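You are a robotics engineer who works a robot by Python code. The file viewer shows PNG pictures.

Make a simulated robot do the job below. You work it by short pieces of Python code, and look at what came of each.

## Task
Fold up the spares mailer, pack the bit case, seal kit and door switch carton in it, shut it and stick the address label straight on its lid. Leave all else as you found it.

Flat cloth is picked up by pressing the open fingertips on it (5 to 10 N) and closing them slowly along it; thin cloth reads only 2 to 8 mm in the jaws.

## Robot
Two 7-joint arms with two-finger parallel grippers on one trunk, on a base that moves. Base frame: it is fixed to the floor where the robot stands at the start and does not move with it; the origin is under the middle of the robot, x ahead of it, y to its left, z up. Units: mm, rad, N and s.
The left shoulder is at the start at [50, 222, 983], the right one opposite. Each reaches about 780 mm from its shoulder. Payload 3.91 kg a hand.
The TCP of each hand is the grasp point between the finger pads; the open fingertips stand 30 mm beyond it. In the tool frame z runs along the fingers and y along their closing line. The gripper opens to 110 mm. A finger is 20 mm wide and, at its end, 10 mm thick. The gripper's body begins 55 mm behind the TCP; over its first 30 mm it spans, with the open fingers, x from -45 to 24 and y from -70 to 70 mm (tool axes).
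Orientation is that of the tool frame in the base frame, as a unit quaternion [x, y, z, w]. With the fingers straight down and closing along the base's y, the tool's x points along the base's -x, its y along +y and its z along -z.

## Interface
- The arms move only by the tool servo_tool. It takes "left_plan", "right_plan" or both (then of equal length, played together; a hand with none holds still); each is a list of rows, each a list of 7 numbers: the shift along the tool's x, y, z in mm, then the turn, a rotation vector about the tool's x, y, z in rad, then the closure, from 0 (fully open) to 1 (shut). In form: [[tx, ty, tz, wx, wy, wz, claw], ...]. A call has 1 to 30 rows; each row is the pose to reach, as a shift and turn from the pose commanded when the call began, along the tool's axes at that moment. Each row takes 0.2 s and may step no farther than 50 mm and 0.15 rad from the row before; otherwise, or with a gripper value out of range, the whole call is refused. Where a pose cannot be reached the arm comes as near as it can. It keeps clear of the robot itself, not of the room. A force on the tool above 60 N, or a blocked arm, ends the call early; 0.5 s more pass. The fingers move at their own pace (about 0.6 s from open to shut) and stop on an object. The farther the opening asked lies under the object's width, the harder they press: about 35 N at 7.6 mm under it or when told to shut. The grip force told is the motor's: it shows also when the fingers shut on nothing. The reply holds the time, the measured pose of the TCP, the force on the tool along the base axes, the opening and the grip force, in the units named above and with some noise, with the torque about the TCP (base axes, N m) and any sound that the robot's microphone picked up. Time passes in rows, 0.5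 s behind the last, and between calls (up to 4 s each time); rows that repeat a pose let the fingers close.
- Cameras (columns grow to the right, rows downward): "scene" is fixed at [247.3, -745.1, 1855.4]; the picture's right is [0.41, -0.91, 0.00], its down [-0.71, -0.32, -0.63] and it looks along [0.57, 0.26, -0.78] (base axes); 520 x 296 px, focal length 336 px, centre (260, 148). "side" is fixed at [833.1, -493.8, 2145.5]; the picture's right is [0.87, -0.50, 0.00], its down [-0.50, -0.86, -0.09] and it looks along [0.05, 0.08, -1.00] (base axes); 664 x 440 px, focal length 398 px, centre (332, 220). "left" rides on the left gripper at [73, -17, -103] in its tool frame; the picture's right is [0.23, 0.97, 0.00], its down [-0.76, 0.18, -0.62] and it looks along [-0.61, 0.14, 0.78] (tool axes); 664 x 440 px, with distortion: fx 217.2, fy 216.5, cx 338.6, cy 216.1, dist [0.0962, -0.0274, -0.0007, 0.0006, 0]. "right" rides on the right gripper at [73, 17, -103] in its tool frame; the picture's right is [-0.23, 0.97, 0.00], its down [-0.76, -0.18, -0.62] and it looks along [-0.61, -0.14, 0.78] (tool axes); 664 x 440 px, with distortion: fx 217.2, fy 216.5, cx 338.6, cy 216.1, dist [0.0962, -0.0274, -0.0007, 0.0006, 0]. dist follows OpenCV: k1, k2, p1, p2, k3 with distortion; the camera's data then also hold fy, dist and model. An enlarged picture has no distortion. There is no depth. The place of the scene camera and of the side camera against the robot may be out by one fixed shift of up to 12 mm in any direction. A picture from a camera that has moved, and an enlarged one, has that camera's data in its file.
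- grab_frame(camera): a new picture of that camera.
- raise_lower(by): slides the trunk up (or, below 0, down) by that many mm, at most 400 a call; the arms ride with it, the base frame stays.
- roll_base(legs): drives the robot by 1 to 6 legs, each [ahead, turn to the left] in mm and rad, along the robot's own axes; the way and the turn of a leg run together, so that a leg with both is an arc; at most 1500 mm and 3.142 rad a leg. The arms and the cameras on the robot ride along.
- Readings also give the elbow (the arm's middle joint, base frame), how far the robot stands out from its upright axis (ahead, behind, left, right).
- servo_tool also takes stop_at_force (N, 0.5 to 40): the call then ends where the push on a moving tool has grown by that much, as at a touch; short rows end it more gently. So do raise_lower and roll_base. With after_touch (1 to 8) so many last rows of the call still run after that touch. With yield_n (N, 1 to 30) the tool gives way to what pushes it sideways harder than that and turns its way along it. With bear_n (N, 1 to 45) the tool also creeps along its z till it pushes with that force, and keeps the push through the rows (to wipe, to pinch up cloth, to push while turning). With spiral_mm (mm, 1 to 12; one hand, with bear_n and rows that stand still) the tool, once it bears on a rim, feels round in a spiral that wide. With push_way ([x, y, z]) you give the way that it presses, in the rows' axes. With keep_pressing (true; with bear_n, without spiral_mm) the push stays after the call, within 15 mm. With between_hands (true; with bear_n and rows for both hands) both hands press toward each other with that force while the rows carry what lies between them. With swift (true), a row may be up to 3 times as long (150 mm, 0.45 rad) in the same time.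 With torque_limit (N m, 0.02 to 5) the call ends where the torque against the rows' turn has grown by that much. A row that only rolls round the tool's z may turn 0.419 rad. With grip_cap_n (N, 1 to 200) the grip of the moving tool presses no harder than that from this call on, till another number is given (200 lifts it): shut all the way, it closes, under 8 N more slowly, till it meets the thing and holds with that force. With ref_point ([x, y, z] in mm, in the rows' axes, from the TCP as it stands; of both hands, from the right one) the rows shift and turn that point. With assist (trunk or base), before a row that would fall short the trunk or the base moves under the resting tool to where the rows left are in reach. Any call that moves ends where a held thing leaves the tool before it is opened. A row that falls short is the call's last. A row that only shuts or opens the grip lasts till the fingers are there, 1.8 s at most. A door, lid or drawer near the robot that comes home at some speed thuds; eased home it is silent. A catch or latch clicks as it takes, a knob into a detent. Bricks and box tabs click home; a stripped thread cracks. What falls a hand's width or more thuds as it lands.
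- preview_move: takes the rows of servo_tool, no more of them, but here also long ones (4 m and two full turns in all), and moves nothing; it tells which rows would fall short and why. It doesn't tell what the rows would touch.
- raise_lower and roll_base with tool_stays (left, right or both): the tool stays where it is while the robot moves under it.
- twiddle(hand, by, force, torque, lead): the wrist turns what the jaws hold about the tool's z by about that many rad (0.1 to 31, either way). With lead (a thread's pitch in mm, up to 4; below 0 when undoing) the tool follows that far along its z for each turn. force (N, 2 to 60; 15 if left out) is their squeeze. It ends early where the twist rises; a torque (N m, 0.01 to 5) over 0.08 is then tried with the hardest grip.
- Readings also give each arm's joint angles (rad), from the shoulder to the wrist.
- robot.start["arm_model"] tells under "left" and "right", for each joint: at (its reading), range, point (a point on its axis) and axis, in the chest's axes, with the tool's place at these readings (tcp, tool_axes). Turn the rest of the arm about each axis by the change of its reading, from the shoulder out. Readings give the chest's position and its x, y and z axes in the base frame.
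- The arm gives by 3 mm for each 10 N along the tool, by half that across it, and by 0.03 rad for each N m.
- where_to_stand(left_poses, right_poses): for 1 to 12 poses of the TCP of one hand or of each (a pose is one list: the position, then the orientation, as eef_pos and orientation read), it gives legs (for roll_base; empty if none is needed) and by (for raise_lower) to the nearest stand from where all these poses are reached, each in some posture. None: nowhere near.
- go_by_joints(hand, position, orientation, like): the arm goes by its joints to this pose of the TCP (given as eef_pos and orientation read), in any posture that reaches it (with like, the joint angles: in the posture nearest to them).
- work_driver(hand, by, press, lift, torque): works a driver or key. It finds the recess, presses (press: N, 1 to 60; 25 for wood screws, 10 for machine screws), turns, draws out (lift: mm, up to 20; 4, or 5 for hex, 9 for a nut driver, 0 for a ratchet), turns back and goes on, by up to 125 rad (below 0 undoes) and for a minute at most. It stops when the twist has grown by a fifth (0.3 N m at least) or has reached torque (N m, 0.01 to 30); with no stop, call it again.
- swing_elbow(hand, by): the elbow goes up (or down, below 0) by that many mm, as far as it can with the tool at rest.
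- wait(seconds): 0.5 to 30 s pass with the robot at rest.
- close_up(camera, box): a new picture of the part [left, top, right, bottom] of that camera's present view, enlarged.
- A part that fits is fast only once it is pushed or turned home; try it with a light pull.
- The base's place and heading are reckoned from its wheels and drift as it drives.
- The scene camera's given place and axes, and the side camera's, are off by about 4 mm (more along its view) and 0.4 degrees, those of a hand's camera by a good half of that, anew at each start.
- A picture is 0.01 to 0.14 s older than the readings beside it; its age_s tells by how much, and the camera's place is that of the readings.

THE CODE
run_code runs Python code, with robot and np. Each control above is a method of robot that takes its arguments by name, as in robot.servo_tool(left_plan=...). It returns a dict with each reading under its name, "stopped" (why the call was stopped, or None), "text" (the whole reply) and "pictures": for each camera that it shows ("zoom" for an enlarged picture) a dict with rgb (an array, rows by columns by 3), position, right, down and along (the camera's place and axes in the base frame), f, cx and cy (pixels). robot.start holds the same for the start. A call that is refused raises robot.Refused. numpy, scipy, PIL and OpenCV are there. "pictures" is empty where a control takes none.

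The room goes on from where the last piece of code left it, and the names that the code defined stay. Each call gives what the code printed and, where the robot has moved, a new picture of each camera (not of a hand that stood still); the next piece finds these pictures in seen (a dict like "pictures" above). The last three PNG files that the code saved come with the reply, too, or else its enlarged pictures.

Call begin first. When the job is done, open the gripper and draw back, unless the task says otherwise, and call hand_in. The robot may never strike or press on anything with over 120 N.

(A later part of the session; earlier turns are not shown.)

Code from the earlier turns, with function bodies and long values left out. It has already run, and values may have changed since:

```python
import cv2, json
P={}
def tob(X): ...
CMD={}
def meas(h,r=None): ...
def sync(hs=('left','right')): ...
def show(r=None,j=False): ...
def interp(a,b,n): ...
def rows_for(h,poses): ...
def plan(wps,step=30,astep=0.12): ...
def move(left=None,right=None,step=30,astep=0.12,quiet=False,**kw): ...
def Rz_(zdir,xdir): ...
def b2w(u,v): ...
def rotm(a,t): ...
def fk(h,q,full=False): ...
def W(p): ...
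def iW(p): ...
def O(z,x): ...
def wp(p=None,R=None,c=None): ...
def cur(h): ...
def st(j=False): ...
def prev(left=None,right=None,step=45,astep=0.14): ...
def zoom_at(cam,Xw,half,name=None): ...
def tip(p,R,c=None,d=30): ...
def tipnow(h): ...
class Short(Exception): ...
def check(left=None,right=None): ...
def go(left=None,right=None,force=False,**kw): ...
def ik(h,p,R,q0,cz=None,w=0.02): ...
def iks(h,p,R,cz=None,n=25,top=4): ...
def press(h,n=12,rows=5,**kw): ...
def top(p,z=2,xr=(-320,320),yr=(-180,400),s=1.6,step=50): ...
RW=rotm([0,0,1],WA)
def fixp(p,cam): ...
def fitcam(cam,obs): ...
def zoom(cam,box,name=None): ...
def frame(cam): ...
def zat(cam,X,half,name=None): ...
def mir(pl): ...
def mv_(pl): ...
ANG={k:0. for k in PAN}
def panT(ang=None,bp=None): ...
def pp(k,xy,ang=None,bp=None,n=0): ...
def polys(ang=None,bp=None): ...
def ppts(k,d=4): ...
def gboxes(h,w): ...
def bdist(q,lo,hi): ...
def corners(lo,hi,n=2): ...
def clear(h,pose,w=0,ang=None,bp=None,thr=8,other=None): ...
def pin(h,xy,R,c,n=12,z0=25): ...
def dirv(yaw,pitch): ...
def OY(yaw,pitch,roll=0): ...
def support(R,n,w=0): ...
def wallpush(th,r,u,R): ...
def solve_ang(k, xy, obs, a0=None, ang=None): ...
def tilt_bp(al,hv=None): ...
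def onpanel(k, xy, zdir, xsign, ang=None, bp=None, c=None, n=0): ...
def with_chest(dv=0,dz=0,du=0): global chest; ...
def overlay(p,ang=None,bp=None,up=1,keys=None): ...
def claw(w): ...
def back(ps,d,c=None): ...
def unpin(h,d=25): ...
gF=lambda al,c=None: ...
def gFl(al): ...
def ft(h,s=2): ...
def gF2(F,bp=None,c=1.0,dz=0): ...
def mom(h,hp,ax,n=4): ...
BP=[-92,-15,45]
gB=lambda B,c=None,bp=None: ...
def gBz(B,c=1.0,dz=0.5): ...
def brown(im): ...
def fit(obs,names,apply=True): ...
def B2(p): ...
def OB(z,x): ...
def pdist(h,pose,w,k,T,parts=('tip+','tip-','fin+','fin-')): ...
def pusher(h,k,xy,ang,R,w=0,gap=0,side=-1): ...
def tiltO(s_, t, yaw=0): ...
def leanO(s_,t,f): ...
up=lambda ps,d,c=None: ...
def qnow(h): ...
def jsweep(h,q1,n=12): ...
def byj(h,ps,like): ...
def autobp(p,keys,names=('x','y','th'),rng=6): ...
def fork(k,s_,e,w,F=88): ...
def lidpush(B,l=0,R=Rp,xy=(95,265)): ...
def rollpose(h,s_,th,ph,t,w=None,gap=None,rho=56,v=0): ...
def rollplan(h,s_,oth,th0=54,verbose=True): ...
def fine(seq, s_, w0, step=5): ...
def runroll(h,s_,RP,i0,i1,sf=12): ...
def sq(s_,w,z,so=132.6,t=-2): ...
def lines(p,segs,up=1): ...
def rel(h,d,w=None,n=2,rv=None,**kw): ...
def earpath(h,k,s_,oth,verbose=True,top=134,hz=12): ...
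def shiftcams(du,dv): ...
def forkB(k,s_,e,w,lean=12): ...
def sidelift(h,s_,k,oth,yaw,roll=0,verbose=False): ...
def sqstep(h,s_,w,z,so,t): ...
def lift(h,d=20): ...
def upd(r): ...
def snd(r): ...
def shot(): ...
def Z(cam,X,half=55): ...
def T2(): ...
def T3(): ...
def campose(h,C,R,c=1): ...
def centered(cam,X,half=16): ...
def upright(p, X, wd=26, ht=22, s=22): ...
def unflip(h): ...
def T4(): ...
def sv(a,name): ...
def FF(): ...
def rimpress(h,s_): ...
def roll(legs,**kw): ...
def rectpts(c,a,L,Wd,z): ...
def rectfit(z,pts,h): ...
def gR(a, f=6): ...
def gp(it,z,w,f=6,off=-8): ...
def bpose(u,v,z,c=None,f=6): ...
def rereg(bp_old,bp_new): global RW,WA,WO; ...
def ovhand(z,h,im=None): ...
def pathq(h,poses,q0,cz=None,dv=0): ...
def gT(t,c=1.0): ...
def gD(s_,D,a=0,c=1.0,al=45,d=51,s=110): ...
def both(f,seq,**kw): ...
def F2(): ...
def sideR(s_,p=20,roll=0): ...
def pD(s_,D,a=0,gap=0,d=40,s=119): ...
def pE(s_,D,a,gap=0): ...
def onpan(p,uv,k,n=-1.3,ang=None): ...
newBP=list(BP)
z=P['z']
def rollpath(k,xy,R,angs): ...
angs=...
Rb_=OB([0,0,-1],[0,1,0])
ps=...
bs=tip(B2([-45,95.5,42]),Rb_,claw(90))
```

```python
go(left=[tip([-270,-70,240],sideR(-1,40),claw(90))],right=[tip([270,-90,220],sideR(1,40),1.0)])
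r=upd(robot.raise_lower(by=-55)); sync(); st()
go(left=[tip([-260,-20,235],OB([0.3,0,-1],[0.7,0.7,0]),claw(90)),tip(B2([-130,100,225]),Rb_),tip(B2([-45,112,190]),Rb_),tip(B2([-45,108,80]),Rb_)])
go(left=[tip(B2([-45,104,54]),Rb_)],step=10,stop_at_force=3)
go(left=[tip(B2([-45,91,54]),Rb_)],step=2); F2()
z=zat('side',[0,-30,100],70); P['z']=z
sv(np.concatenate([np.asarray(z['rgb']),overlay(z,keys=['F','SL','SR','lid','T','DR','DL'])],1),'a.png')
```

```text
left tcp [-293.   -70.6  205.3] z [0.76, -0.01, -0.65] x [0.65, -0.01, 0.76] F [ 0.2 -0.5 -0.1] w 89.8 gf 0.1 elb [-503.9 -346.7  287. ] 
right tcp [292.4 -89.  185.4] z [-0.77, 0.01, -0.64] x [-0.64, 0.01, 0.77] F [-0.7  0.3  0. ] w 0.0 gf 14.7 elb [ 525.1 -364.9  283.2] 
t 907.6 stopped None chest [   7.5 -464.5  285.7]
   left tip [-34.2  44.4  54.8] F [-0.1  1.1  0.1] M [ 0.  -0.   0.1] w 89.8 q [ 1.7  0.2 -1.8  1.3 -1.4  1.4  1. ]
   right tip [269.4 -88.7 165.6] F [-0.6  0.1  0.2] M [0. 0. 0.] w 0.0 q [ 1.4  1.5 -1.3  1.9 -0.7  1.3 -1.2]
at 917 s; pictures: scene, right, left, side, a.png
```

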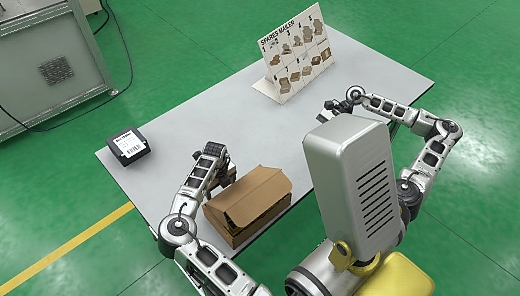

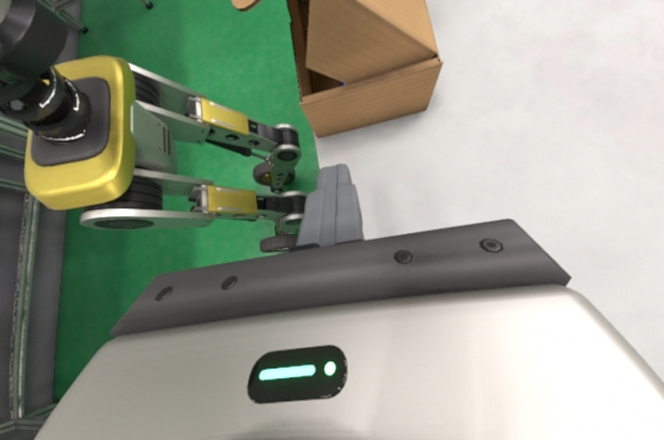

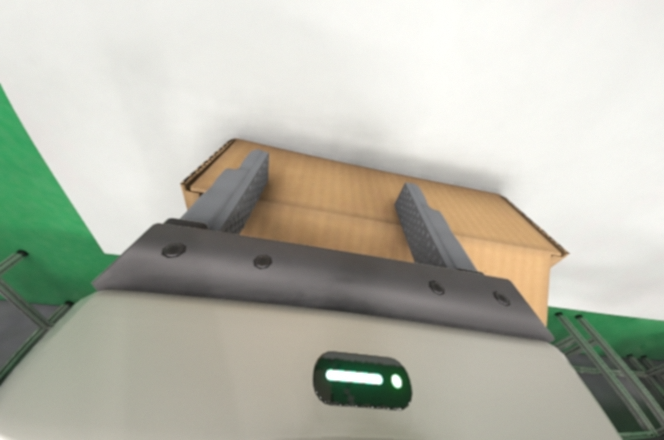

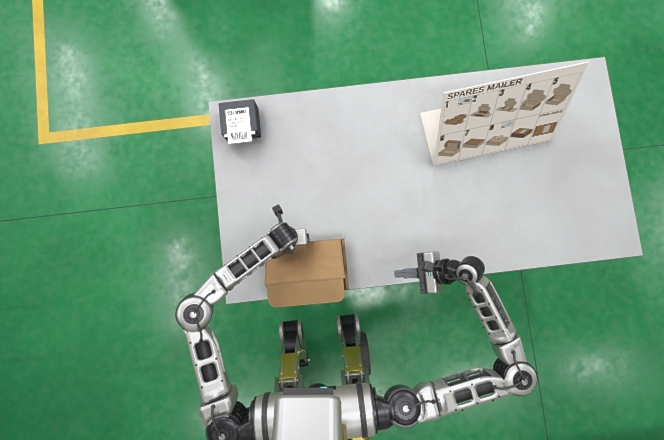

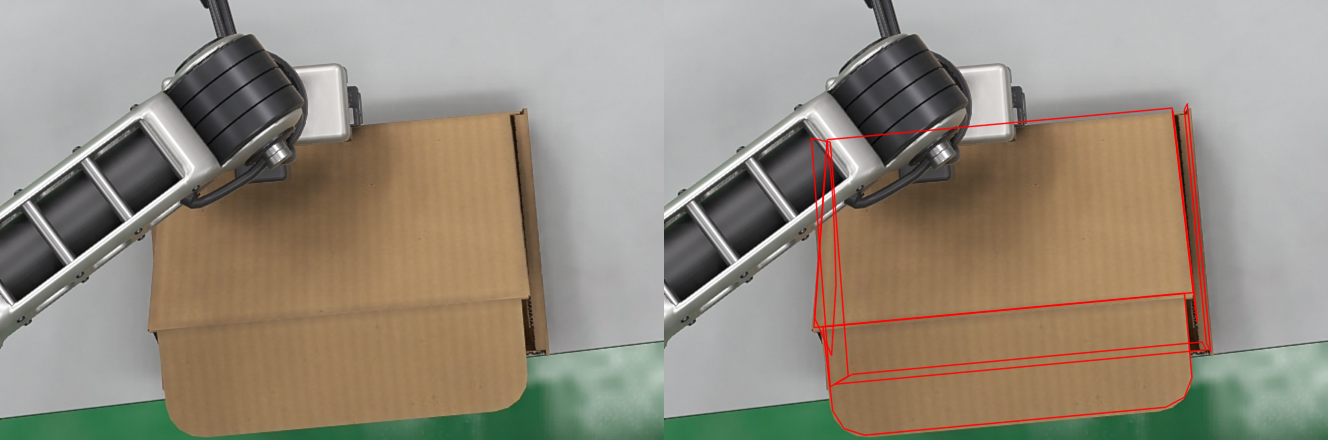

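```python
BP[1]=-48.5; BP[2]=-0.9
Rt=OY(105,48)
ps,rs=rollpath('T',(-40,316.4+53),Rt,[{'lid':48,'T':53}]+angs[1:]); print(np.round(np.array(rs)-[0,316.4],1).T)
pre=up(ps[0],30)
go(right=[tip([200,-130,240],OY(150,48),1.0),tip([60,-150,235],OY(115,48),1.0),pre],astep=0.14); st(True)
z=zat('scene',[0,-70,100],52); sv(np.concatenate([np.asarray(z['rgb']),overlay(z,keys=['F','SL','SR','lid','T','DR','DL'])],1),'b.png')
sv(overlay(frame('right'),up=1.5,keys=['F','T','lid']),'a.png')
print(check(right=ps))
```

```text
[[-40.  -40.  -40.  -40.  -40.  -40.  -44.1 -44.1 -44.1 -44.1 -44.1 -44.1 -44.1 -44.1 -44.1 -44.1 -44.1]
 [ 53.   53.   53.   53.   53.   53.   33.5  33.5  33.5  33.5  33.5  33.5  33.5  33.5  33.5  33.5  33.5]]
PREVIEW: right hand would fall short: row 2, 3 (row 2: joint 4 at its end (1 is at the shoulder); short by 105.0 mm and 0.419 rad; another posture of the arm reaches the last pose; with assist the robot looks for a place from which the rows are in reach)
Traceback (most recent call last):
  File "code163", line 5, in <module>
    go(right=[tip([200,-130,240],OY(150,48),1.0),tip([60,-150,235],OY(115,48),1.0),pre],astep=0.14); st(True)
    ~~^^^^^^^^^^^^^^^^^^^^^^^^^^^^^^^^^^^^^^^^^^^^^^^^^^^^^^^^^^^^^^^^^^^^^^^^^^^^^^^^^^^^^^^^^^^^^
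  File "code16", line 13, in go
    if not force: raise Short(t)
                  ^^^^^^^^^^^^^^
Short: right hand would fall short: row 2, 3 (row 2: joint 4 at its end (1 is at the shoulder); short by 105.0 mm and 0.419 rad; another posture of the arm reaches the last pose; with assist the robot looks for a place from which the rows are in reach)
at 917 s; pictures: scene, side
```

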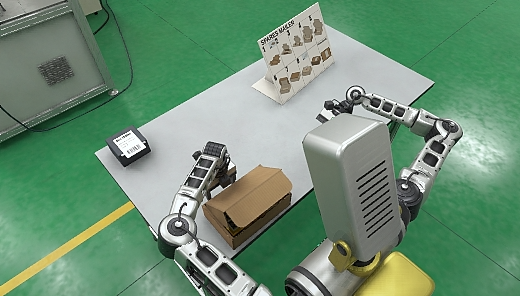

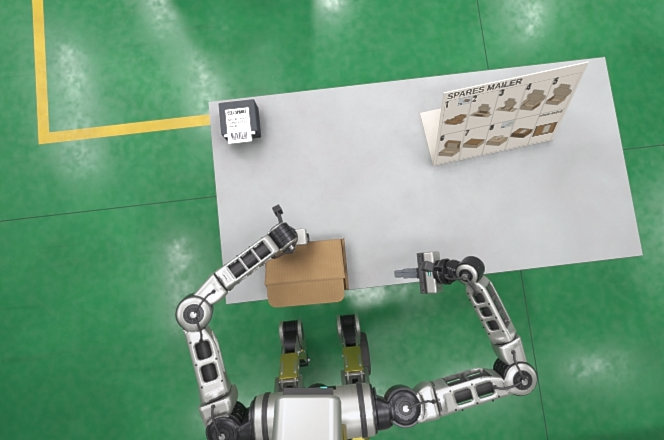

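```python
go(right=[tip([200,-90,240],OY(160,70),1.0),tip([60,-115,235],OY(125,72),1.0),tip([-35,-125,225],OY(108,60),1.0),pre],astep=0.14); st(True)
z=zat('scene',[0,-70,100],52); sv(np.concatenate([np.asarray(z['rgb']),overlay(z,keys=['F','SL','SR','lid','T','DR','DL'])],1),'b.png')
sv(overlay(frame('right'),up=1.5,keys=['F','T','lid']),'a.png')
print(check(right=ps))
```

```text
left tcp [-34.7  44.3  84.7] z [0.0, 0.0, -1.0] x [0.01, 1.0, 0.0] F [-0.6  0.1  0.2] w 89.8 gf 0.0 elb [-267.5 -128.1  317.7] ('q', [1.703, 0.234, -1.819, 1.278, -1.381, 1.398, 0.991])
right tcp [ -41.9 -152.9  231.8] z [-0.17, 0.65, -0.74] x [-0.19, 0.72, 0.67] F [-1.  -0.8  0.3] w 0.0 gf 15.4 elb [ 244.3 -151.7  430.6] ('q', [2.072, 0.126, -1.532, 2.251, -1.824, 1.569, 1.915])
t 920.3 stopped None chest [   7.3 -464.5  285.8]
(True, 'every row is in reach')
at 920 s; pictures: scene, right, side, b.png, a.png
```

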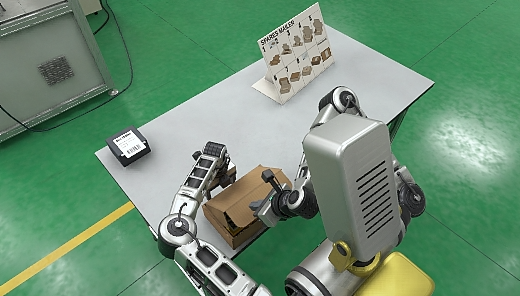

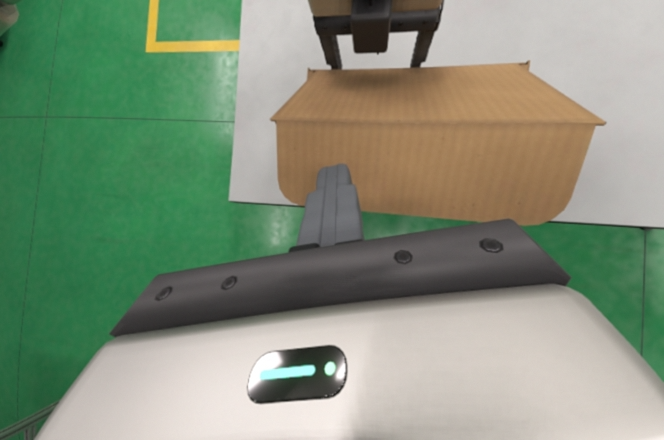

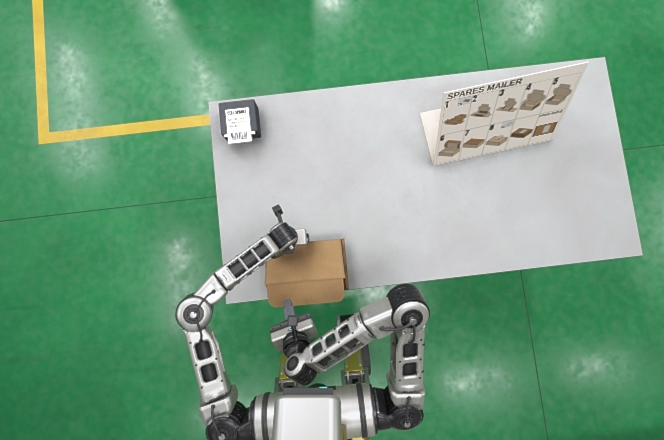

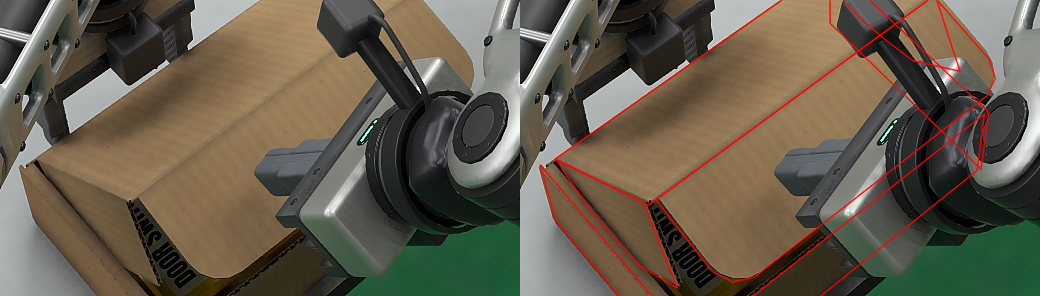

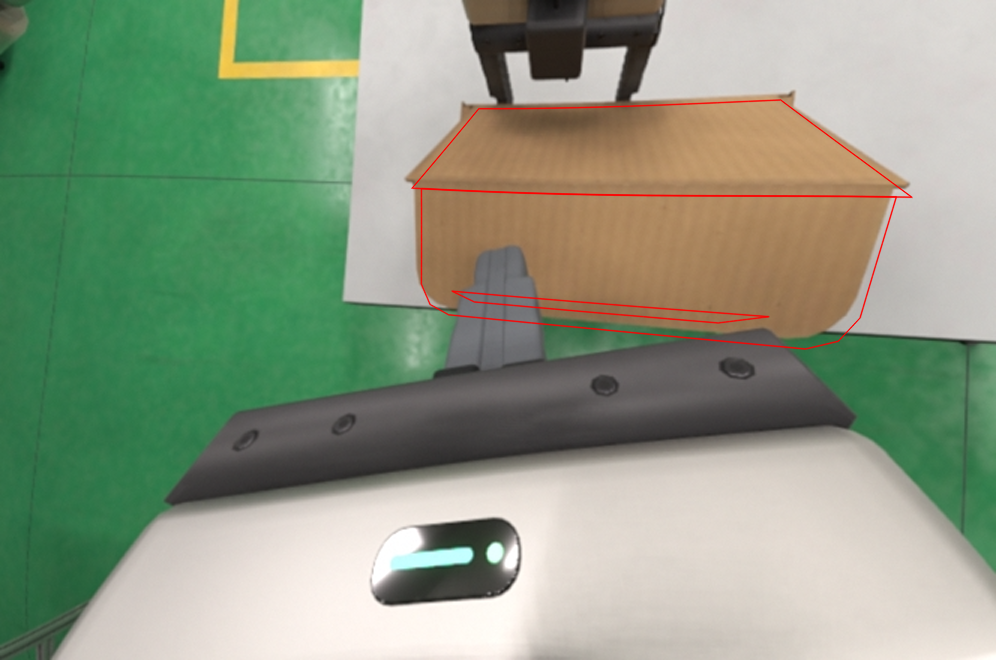

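```python
go(right=[ps[0]],step=8)
go(right=ps[1:10],step=4); F2(); print(angs[9])
ANG.update(angs[9])
z=zat('side',[0,-90,100],55); P['z']=z
sv(np.concatenate([np.asarray(z['rgb']),overlay(z,keys=['F','SL','SR','lid','T'])],1),'a.png')
z=zat('scene',[-80,-100,100],35); P['zs']=z; sv(np.concatenate([np.asarray(z['rgb']),overlay(z,keys=['F','SL','lid','T','DL'])],1),'b.png')
```

```text
left tip [-34.4  44.4  55. ] F [-0.3  2.1  0. ] M [ 0.1  0.  -0. ] w 89.8 q [ 1.7  0.2 -1.8  1.3 -1.4  1.4  1. ]
   right tip [ -47.6 -128.4  124.7] F [-0.9 -3.4  1.9] M [-0. -0. -0.] w 0.0 q [ 1.9  0.1 -1.8  2.3 -2.1  1.5  2.1]
{'lid': np.float64(57.18181818181818), 'T': np.float64(97.0)}
at 925 s; pictures: scene, right, side, a.png, b.png
```

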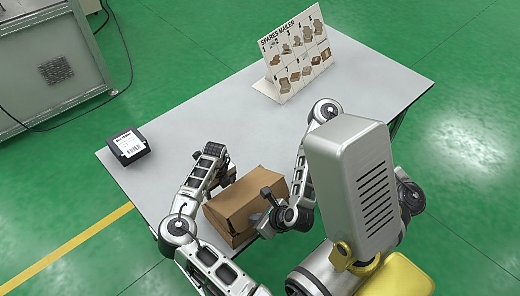

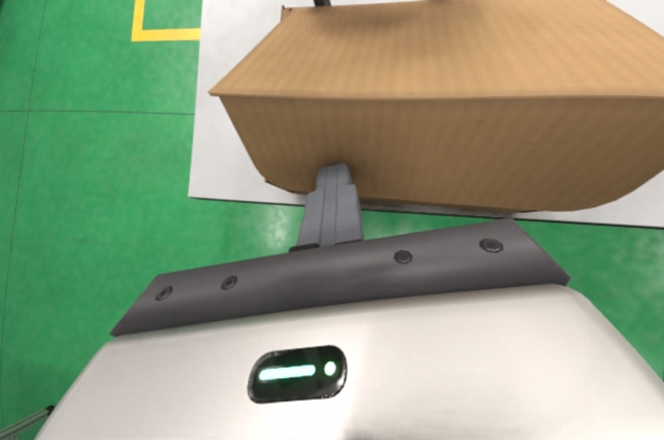

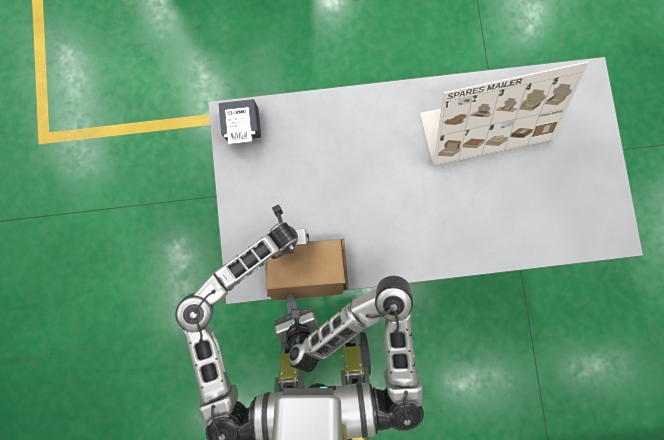

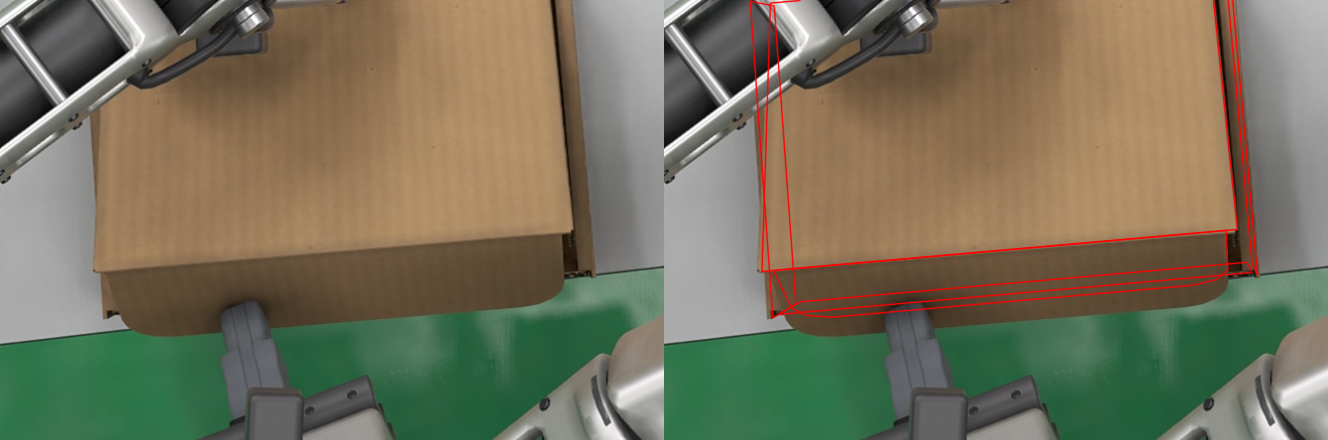

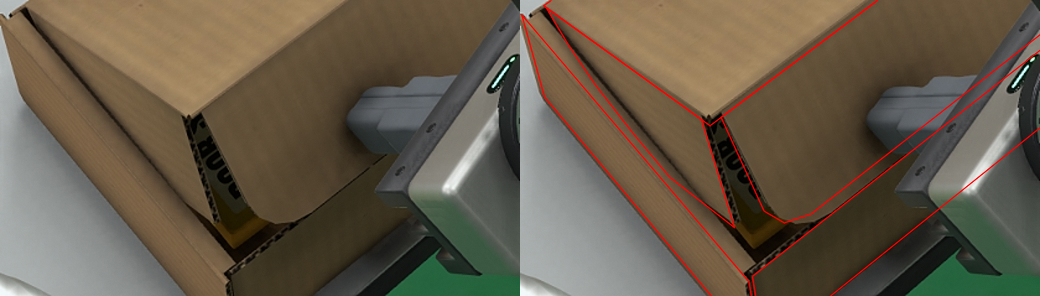

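```python
z=P['z']
fit([(z,(597,276),'SR',(204.7,-82.5,-1.3)),(z,(104,318),'SL',(-204.7,-82.5,-1.3)),(z,(93,272),'lid',(-116.2,316.4)),(z,(574,232),'lid',(116.2,316.4)),(z,(157,337),'T',(-93,387.3,-1.3)),(z,(526,306),'T',(93,387.3,-1.3))],['x','y','th','lid','T'],apply=False)
def tuckpose(a,t,dl):
    Rk,tk=panT({'lid':a,'T':t})['T']; C_=np.array([10,10,30.]); C2=np.array([10,-10,30.]); n=RW@Rk[:,2]
    C_=C_ if n@(Rt@C_)>n@(Rt@C2) else C2
    return (W(Rk@np.array([*rs[-1],-1.3+dl])+tk)-Rt@C_,Rt,1.0)
print(iW(tuckpose(57.18,97,0)[0]),iW(ps[9][0]))
go(right=[tuckpose(57.5,100,1.5),tuckpose(58,102,3),tuckpose(58.5,104,4.3)],step=2); F2()
ANG.update({'lid':58.5,'T':104})
z=zat('side',[0,-90,100],55); P['z']=z
sv(np.concatenate([np.asarray(z['rgb']),overlay(z,keys=['F','SL','SR','lid','T'])],1),'a.png')
z=zat('scene',[-80,-100,100],35); P['zs']=z; sv(np.concatenate([np.asarray(z['rgb']),overlay(z,keys=['F','SL','lid','T','DL'])],1),'b.png')
```

```text
{'x': 4.4, 'y': -49.6, 'th': -1.2, 'lid': 56.6, 'T': 89.8} res [-4.4  2.  -1.3  0.7  0.8 -1.4 -3.9 -0.9  6.9 -0.4  2.   0.4]
[ -42.  -145.4  147.7] [ -42.  -145.5  147.7]
   left tip [-34.4  44.5  55. ] F [-0.7  2.8  0. ] M [ 0.1  0.  -0. ] w 89.8 q [ 1.7  0.2 -1.8  1.3 -1.4  1.4  1. ]
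   right tip [ -47.6 -123.   117.6] F [-0.5 -3.4  2.6] M [0. 0. 0.] w 0.0 q [ 1.9  0.1 -1.8  2.3 -2.1  1.5  2.1]
at 927 s; pictures: scene, right, side, a.png, b.png
```

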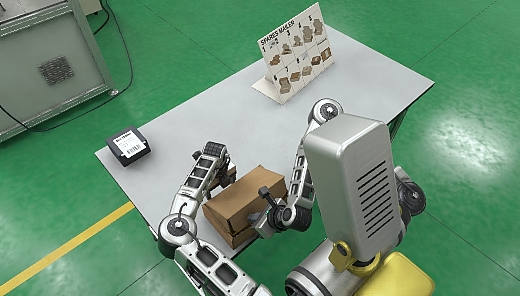

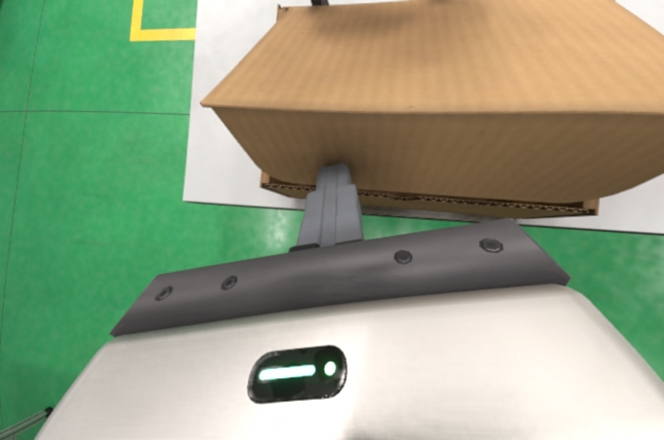

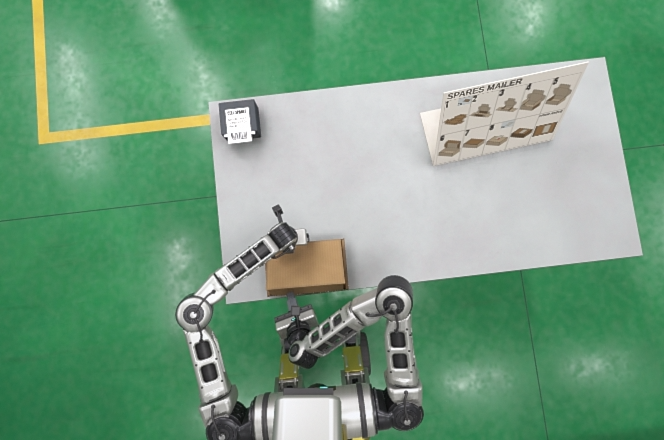

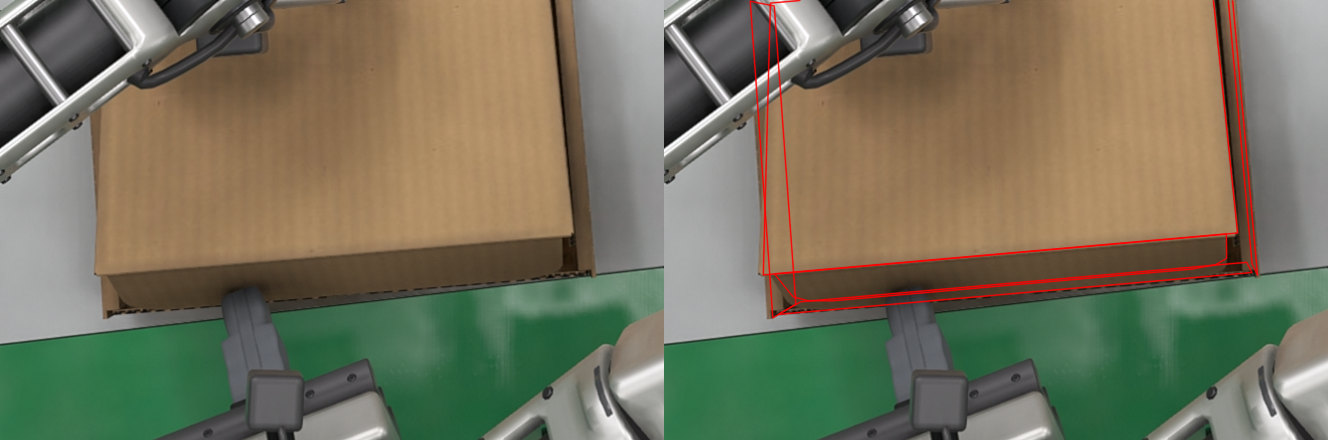

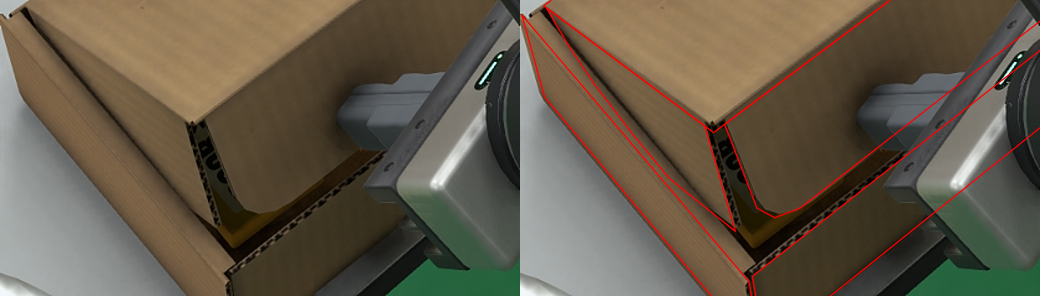

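```python
go(right=[tuckpose(59,107,4.4),tuckpose(61,107.5,4.4)],step=2); F2()
r=go(right=[tuckpose(a,107.5,4.4) for a in (63,65,67)],step=2,stop_at_force=3); F2()
ANG.update({'lid':67,'T':105})
z=zat('side',[0,-90,100],55); P['z']=z
sv(np.concatenate([np.asarray(z['rgb']),overlay(z,keys=['F','SL','SR','lid','T'])],1),'a.png')
z=zat('scene',[-80,-100,100],35); P['zs']=z; sv(np.concatenate([np.asarray(z['rgb']),overlay(z,keys=['F','SL','lid','T','DL'])],1),'b.png')
```

```text
left tip [-34.3  44.6  55. ] F [-0.1  2.4  0.5] M [ 0.1  0.  -0. ] w 89.8 q [ 1.7  0.2 -1.8  1.3 -1.4  1.4  1. ]
   right tip [ -48.5 -122.   111.5] F [-0.3 -4.   2. ] M [ 0.  0. -0.] w 0.0 q [ 1.9  0.1 -1.8  2.3 -2.1  1.5  2.1]
   left tip [-34.3  44.6  54.9] F [-0.2  2.1  0.4] M [ 0. -0.  0.] w 89.8 q [ 1.7  0.2 -1.8  1.3 -1.4  1.4  1. ]
   right tip [ -46.7 -124.5   97.9] F [-0.1 -3.9  1.4] M [ 0. -0.  0.] w 0.0 q [ 1.9  0.  -1.8  2.3 -2.2  1.5  2.1]
at 931 s; pictures: scene, right, side, a.png, b.png
```

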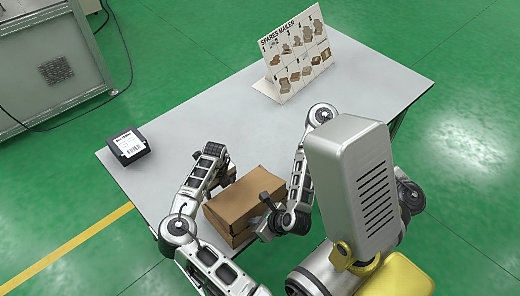

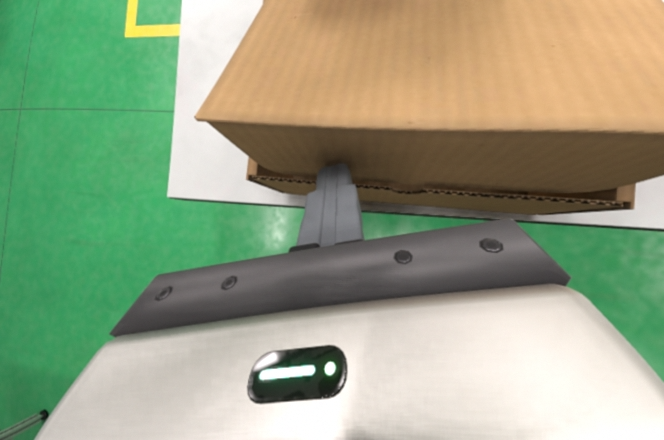

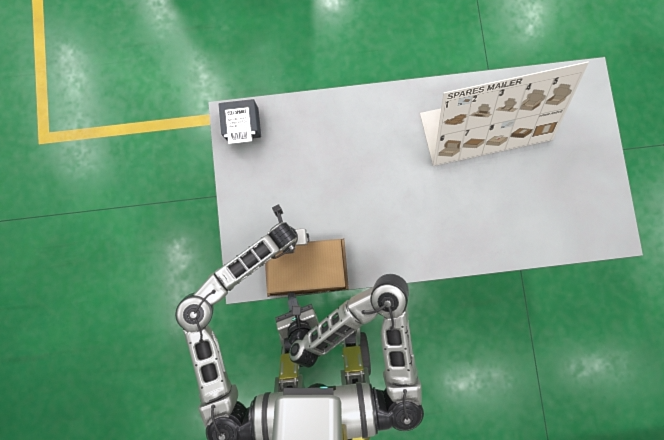

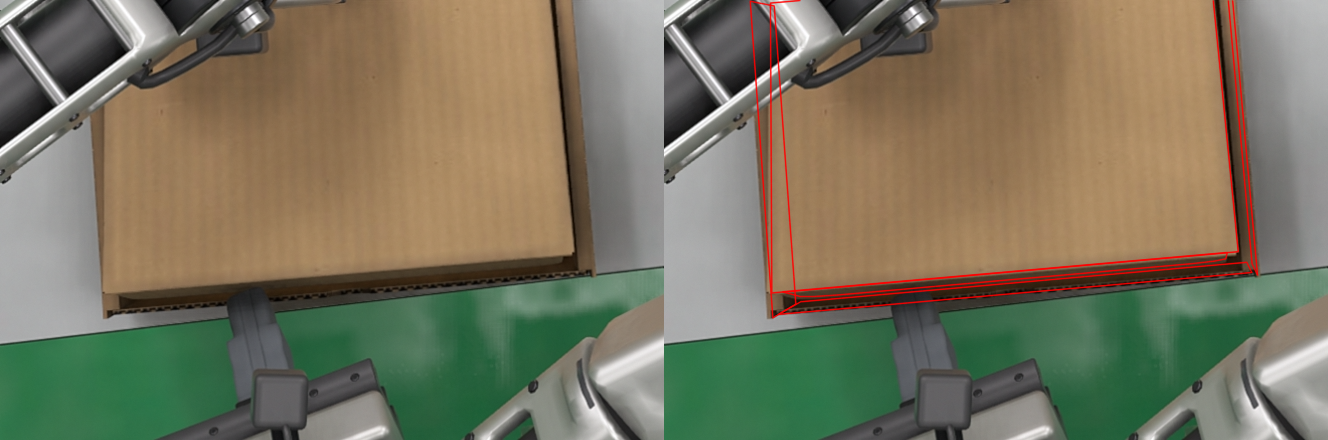

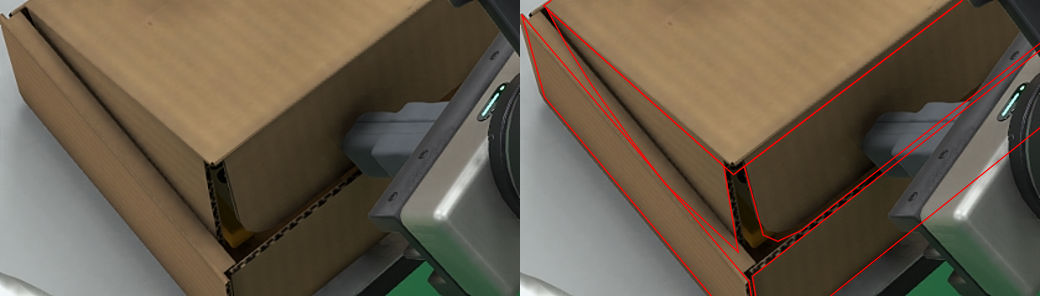

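```python
r=go(right=[tuckpose(a,t,4.4) for a,t in ((69,106.5),(71,105.5),(73,104.5),(74,104))],step=2,stop_at_force=3); F2()
p0=CMD['right'][0]
go(right=[(p0+RW@np.array([0,-4,0]),Rt,1.0),(p0+RW@np.array([0,-10,2]),Rt,1.0),(p0+RW@np.array([0,-16,15]),Rt,1.0)],step=2.5)
go(right=[(p0+RW@np.array([0,-14,70]),Rt,1.0)])
ANG.update({'lid':71,'T':101})
z=zat('side',[0,-90,100],55); P['z']=z
sv(np.concatenate([np.asarray(z['rgb']),overlay(z,keys=['F','SL','SR','lid','T'])],1),'a.png')
z=zat('scene',[-80,-100,100],35); P['zs']=z; sv(np.concatenate([np.asarray(z['rgb']),overlay(z,keys=['F','SL','lid','T','DL'])],1),'b.png')
```

```text
left tip [-34.4  44.6  54.8] F [-0.7  1.9 -0.8] M [0.1 0.  0. ] w 89.8 q [ 1.7  0.2 -1.8  1.3 -1.4  1.4  1. ]
   right tip [ -47.1 -128.6   78.7] F [-0.2 -2.8  1.3] M [-0. -0. -0.] w 0.0 q [ 1.8  0.  -1.9  2.3 -2.2  1.5  2.1]
at 936 s; pictures: scene, right, side, a.png, b.png
```

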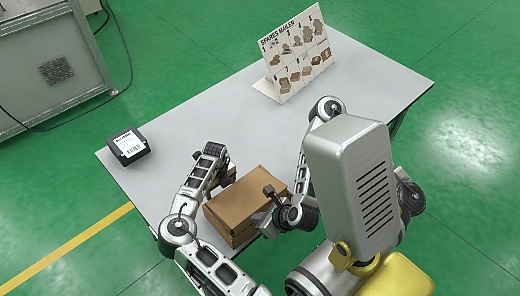

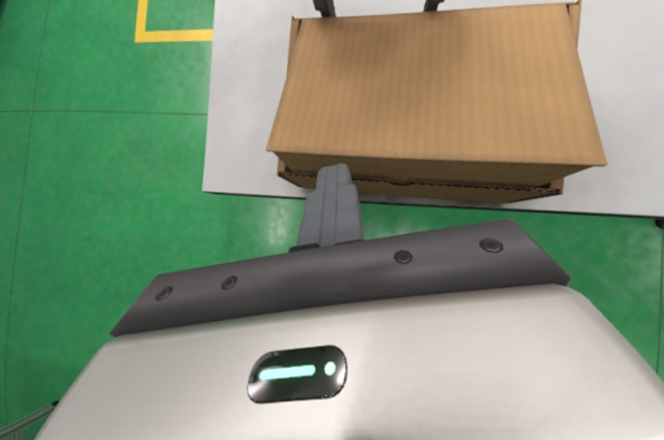

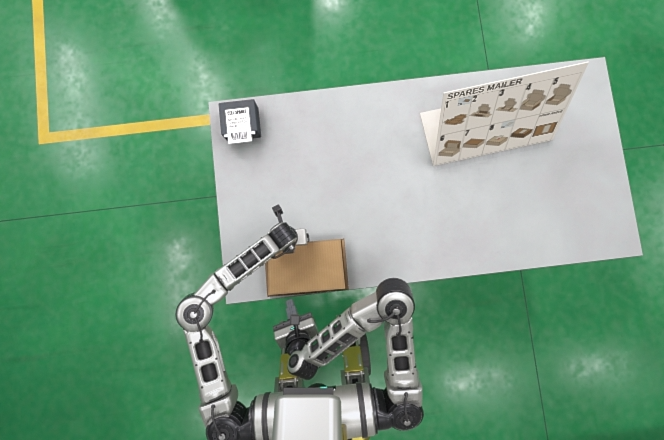

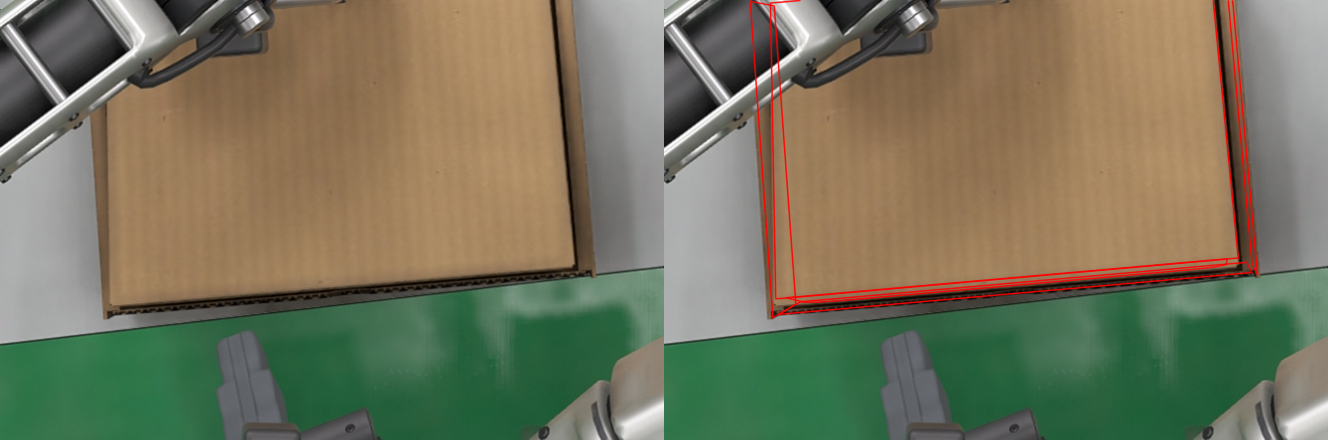

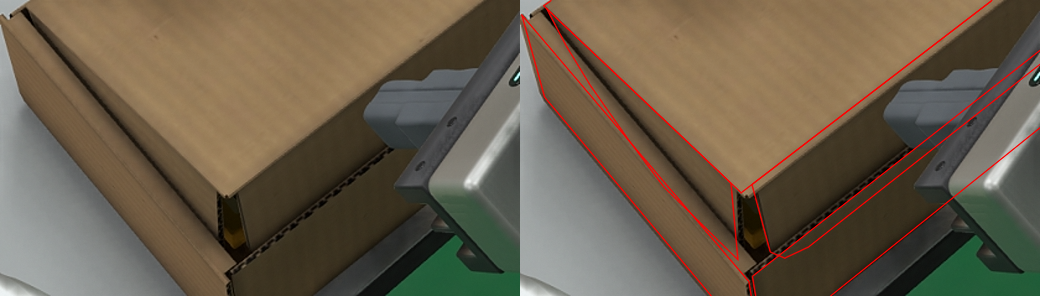

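```python
Rt=OY(105,55)
la=[70,73,76,79,82,85,87,89]
ps,rs2=rollpath('lid',(-25,158.3+140),Rt,[{'lid':a} for a in la])
go(right=[up(ps[0],15),ps[0]],step=12)
for g,a in zip(ps[1:],la[1:]):
    r=go(right=[g],step=3,stop_at_force=6,quiet=True); print(a,tipnow('right'),RW.T@np.array(r['right_contact_force']),r['stopped'])
    if r['stopped']: break
ANG.update({'lid':89,'T':90})
z=zat('scene',[-80,-100,80],35); P['zs']=z; sv(np.concatenate([np.asarray(z['rgb']),overlay(z,keys=['F','SL','lid'])],1),'b.png')
```

```text
73 [-14.3 -92.9 122.8] [ 0.8 -0.8  0.4] None
76 [-13.5 -94.4 116.7] [-0.3  0.9  1.9] None
79 [-11.7 -94.9 110.2] [1.1 1.9 1.1] None
82 [-13.7 -96.  101.7] [-0.1  0.2  2.1] None
85 [-12.1 -98.2  95.3] [ 0.2 -0.2  2.4] None
87 [-12.3 -97.7  92.5] [-0.9 -0.3  1.4] None
89 [-12.7 -97.2  85.6] [-0.1  0.   2.1] None
at 945 s; pictures: scene, right, side, b.png
```

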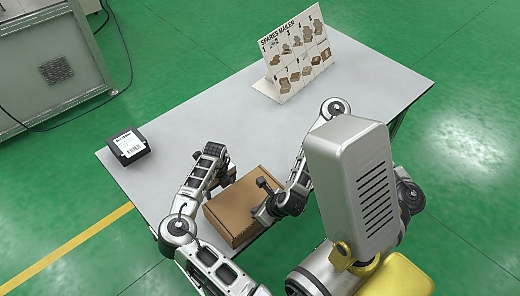

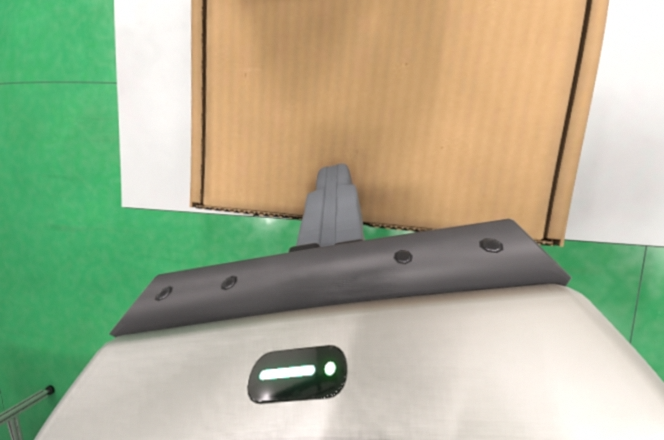

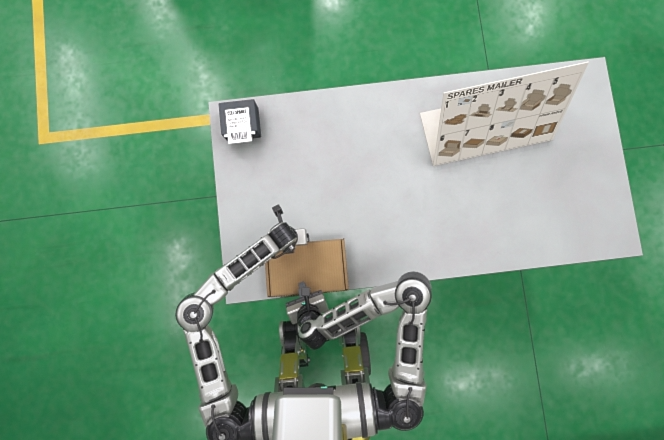

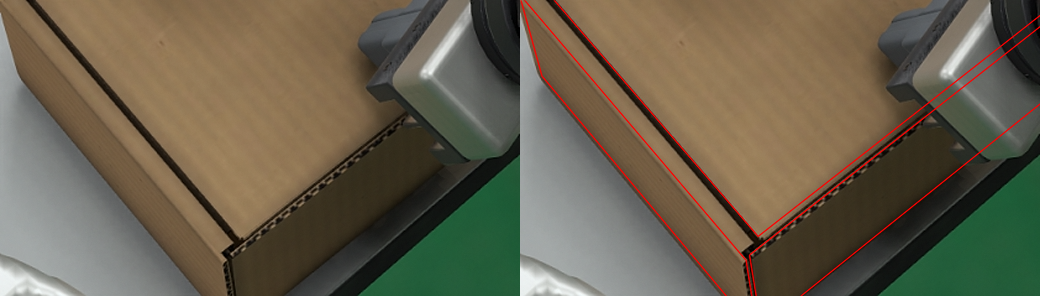

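```python
for i in range(6):
    r=rel('right',[0,0,-1.5],n=2)
    if (RW.T@np.array(r['right_contact_force']))[2]>5.5: break
z=zat('scene',[-80,-100,80],35); im1=np.asarray(z['rgb'])
r=upd(robot.wait(seconds=12)); F2()
rel('right',[0,0,4],n=3); rel('right',[0,0,6],n=3); rel('right',[0,-5,30],n=3)
r=upd(robot.wait(seconds=3))
z=zat('scene',[-80,-100,80],35); sv(np.concatenate([im1,np.asarray(z['rgb'])],1),'b.png')
```

```text
right tip [-12.4 -97.   83. ] F [0.1 0.4 2.2] w 0.0 gf 15.3
right tip [-11.7 -97.1  81.4] F [-0.1  1.6  1.5] w 0.0 gf 14.2
right tip [-12.8 -97.9  82.5] F [0.4 1.  1.9] w 0.0 gf 14.4
right tip [-12.9 -98.   82.2] F [1.5 0.5 5.1] w 0.0 gf 15.0
right tip [-13.  -98.   82.2] F [-0.5  1.   7.4] w 0.0 gf 15.1
   left tip [-34.4  44.   54.9] F [ 0.1 -0.4 -0.5] M [-0. -0. -0.] w 89.8 q [ 1.7  0.2 -1.8  1.3 -1.4  1.4  1. ]
   right tip [-13.  -98.1  82.2] F [-0.9  0.9  7.6] M [ 0.1  0.  -0. ] w 0.0 q [ 1.8  0.2 -1.8  2.3 -2.1  1.4  1.9]
right tip [-13.2 -98.7  82. ] F [ 0.8  0.2 -0.3] w 0.0 gf 14.7
right tip [-13.8 -98.7  88.1] F [-0.3 -0.6 -0.1] w 0.0 gf 14.8
right tip [ -11.1 -102.5  116.3] F [-0.1 -0.   0.5] w 0.0 gf 15.0
at 965 s; pictures: scene, right, side, b.png
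```

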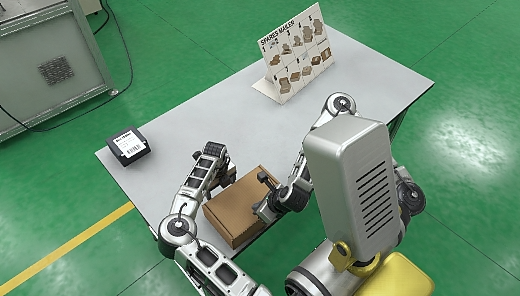

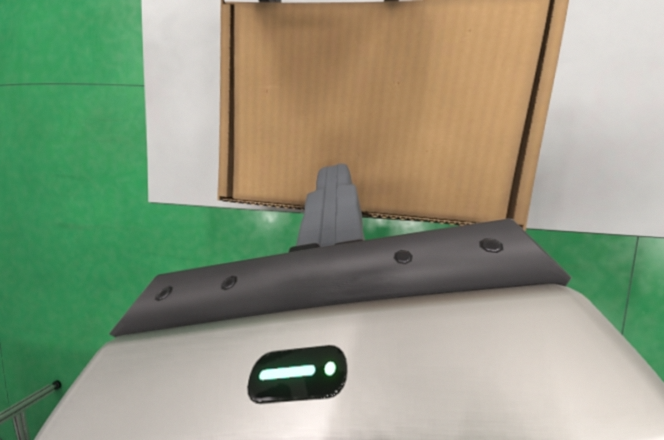

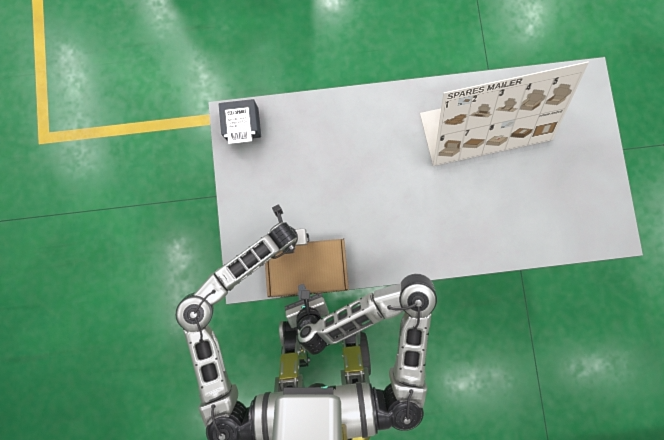

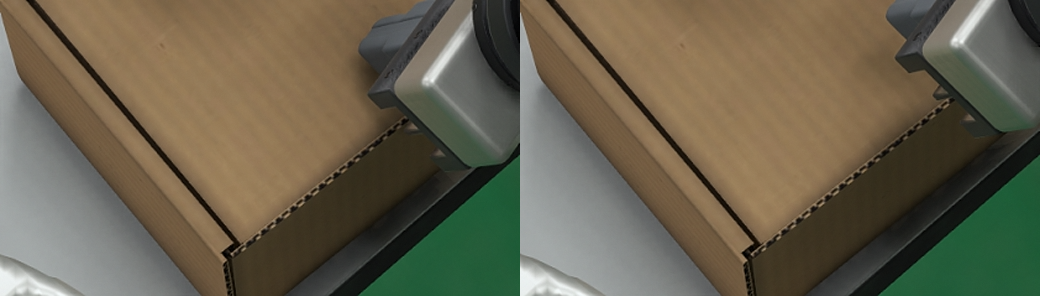

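```python
ANG.update({'lid':90.6,'T':88,'DL':90,'DR':90})
go(left=[tip(B2([-45,105,60]),Rb_),tip(B2([-45,108,130]),Rb_)],step=12)
go(right=[tip([20,-100,170],OY(120,70),1.0),tip([150,-80,190],OY(150,72),1.0),tip([280,-90,190],OY(170,65),1.0)],astep=0.14)
z=zat('side',[-173,440,70],45); P['zl']=z; im1=np.asarray(z['rgb'])
z=zat('scene',[-173,440,70],36); P['zl2']=z; im2=np.asarray(z['rgb'])
sv(im1,'a.png'); sv(cv2.resize(im2,None,fx=2,fy=2,interpolation=cv2.INTER_CUBIC),'b.png')
z=zat('scene',[700,400,150],50); sv(cv2.resize(np.asarray(z['rgb']),None,fx=2,fy=2,interpolation=cv2.INTER_CUBIC),'c.png')
```

```text
at 970 s; pictures: scene, right, left, side, a.png, b.png, c.png
```

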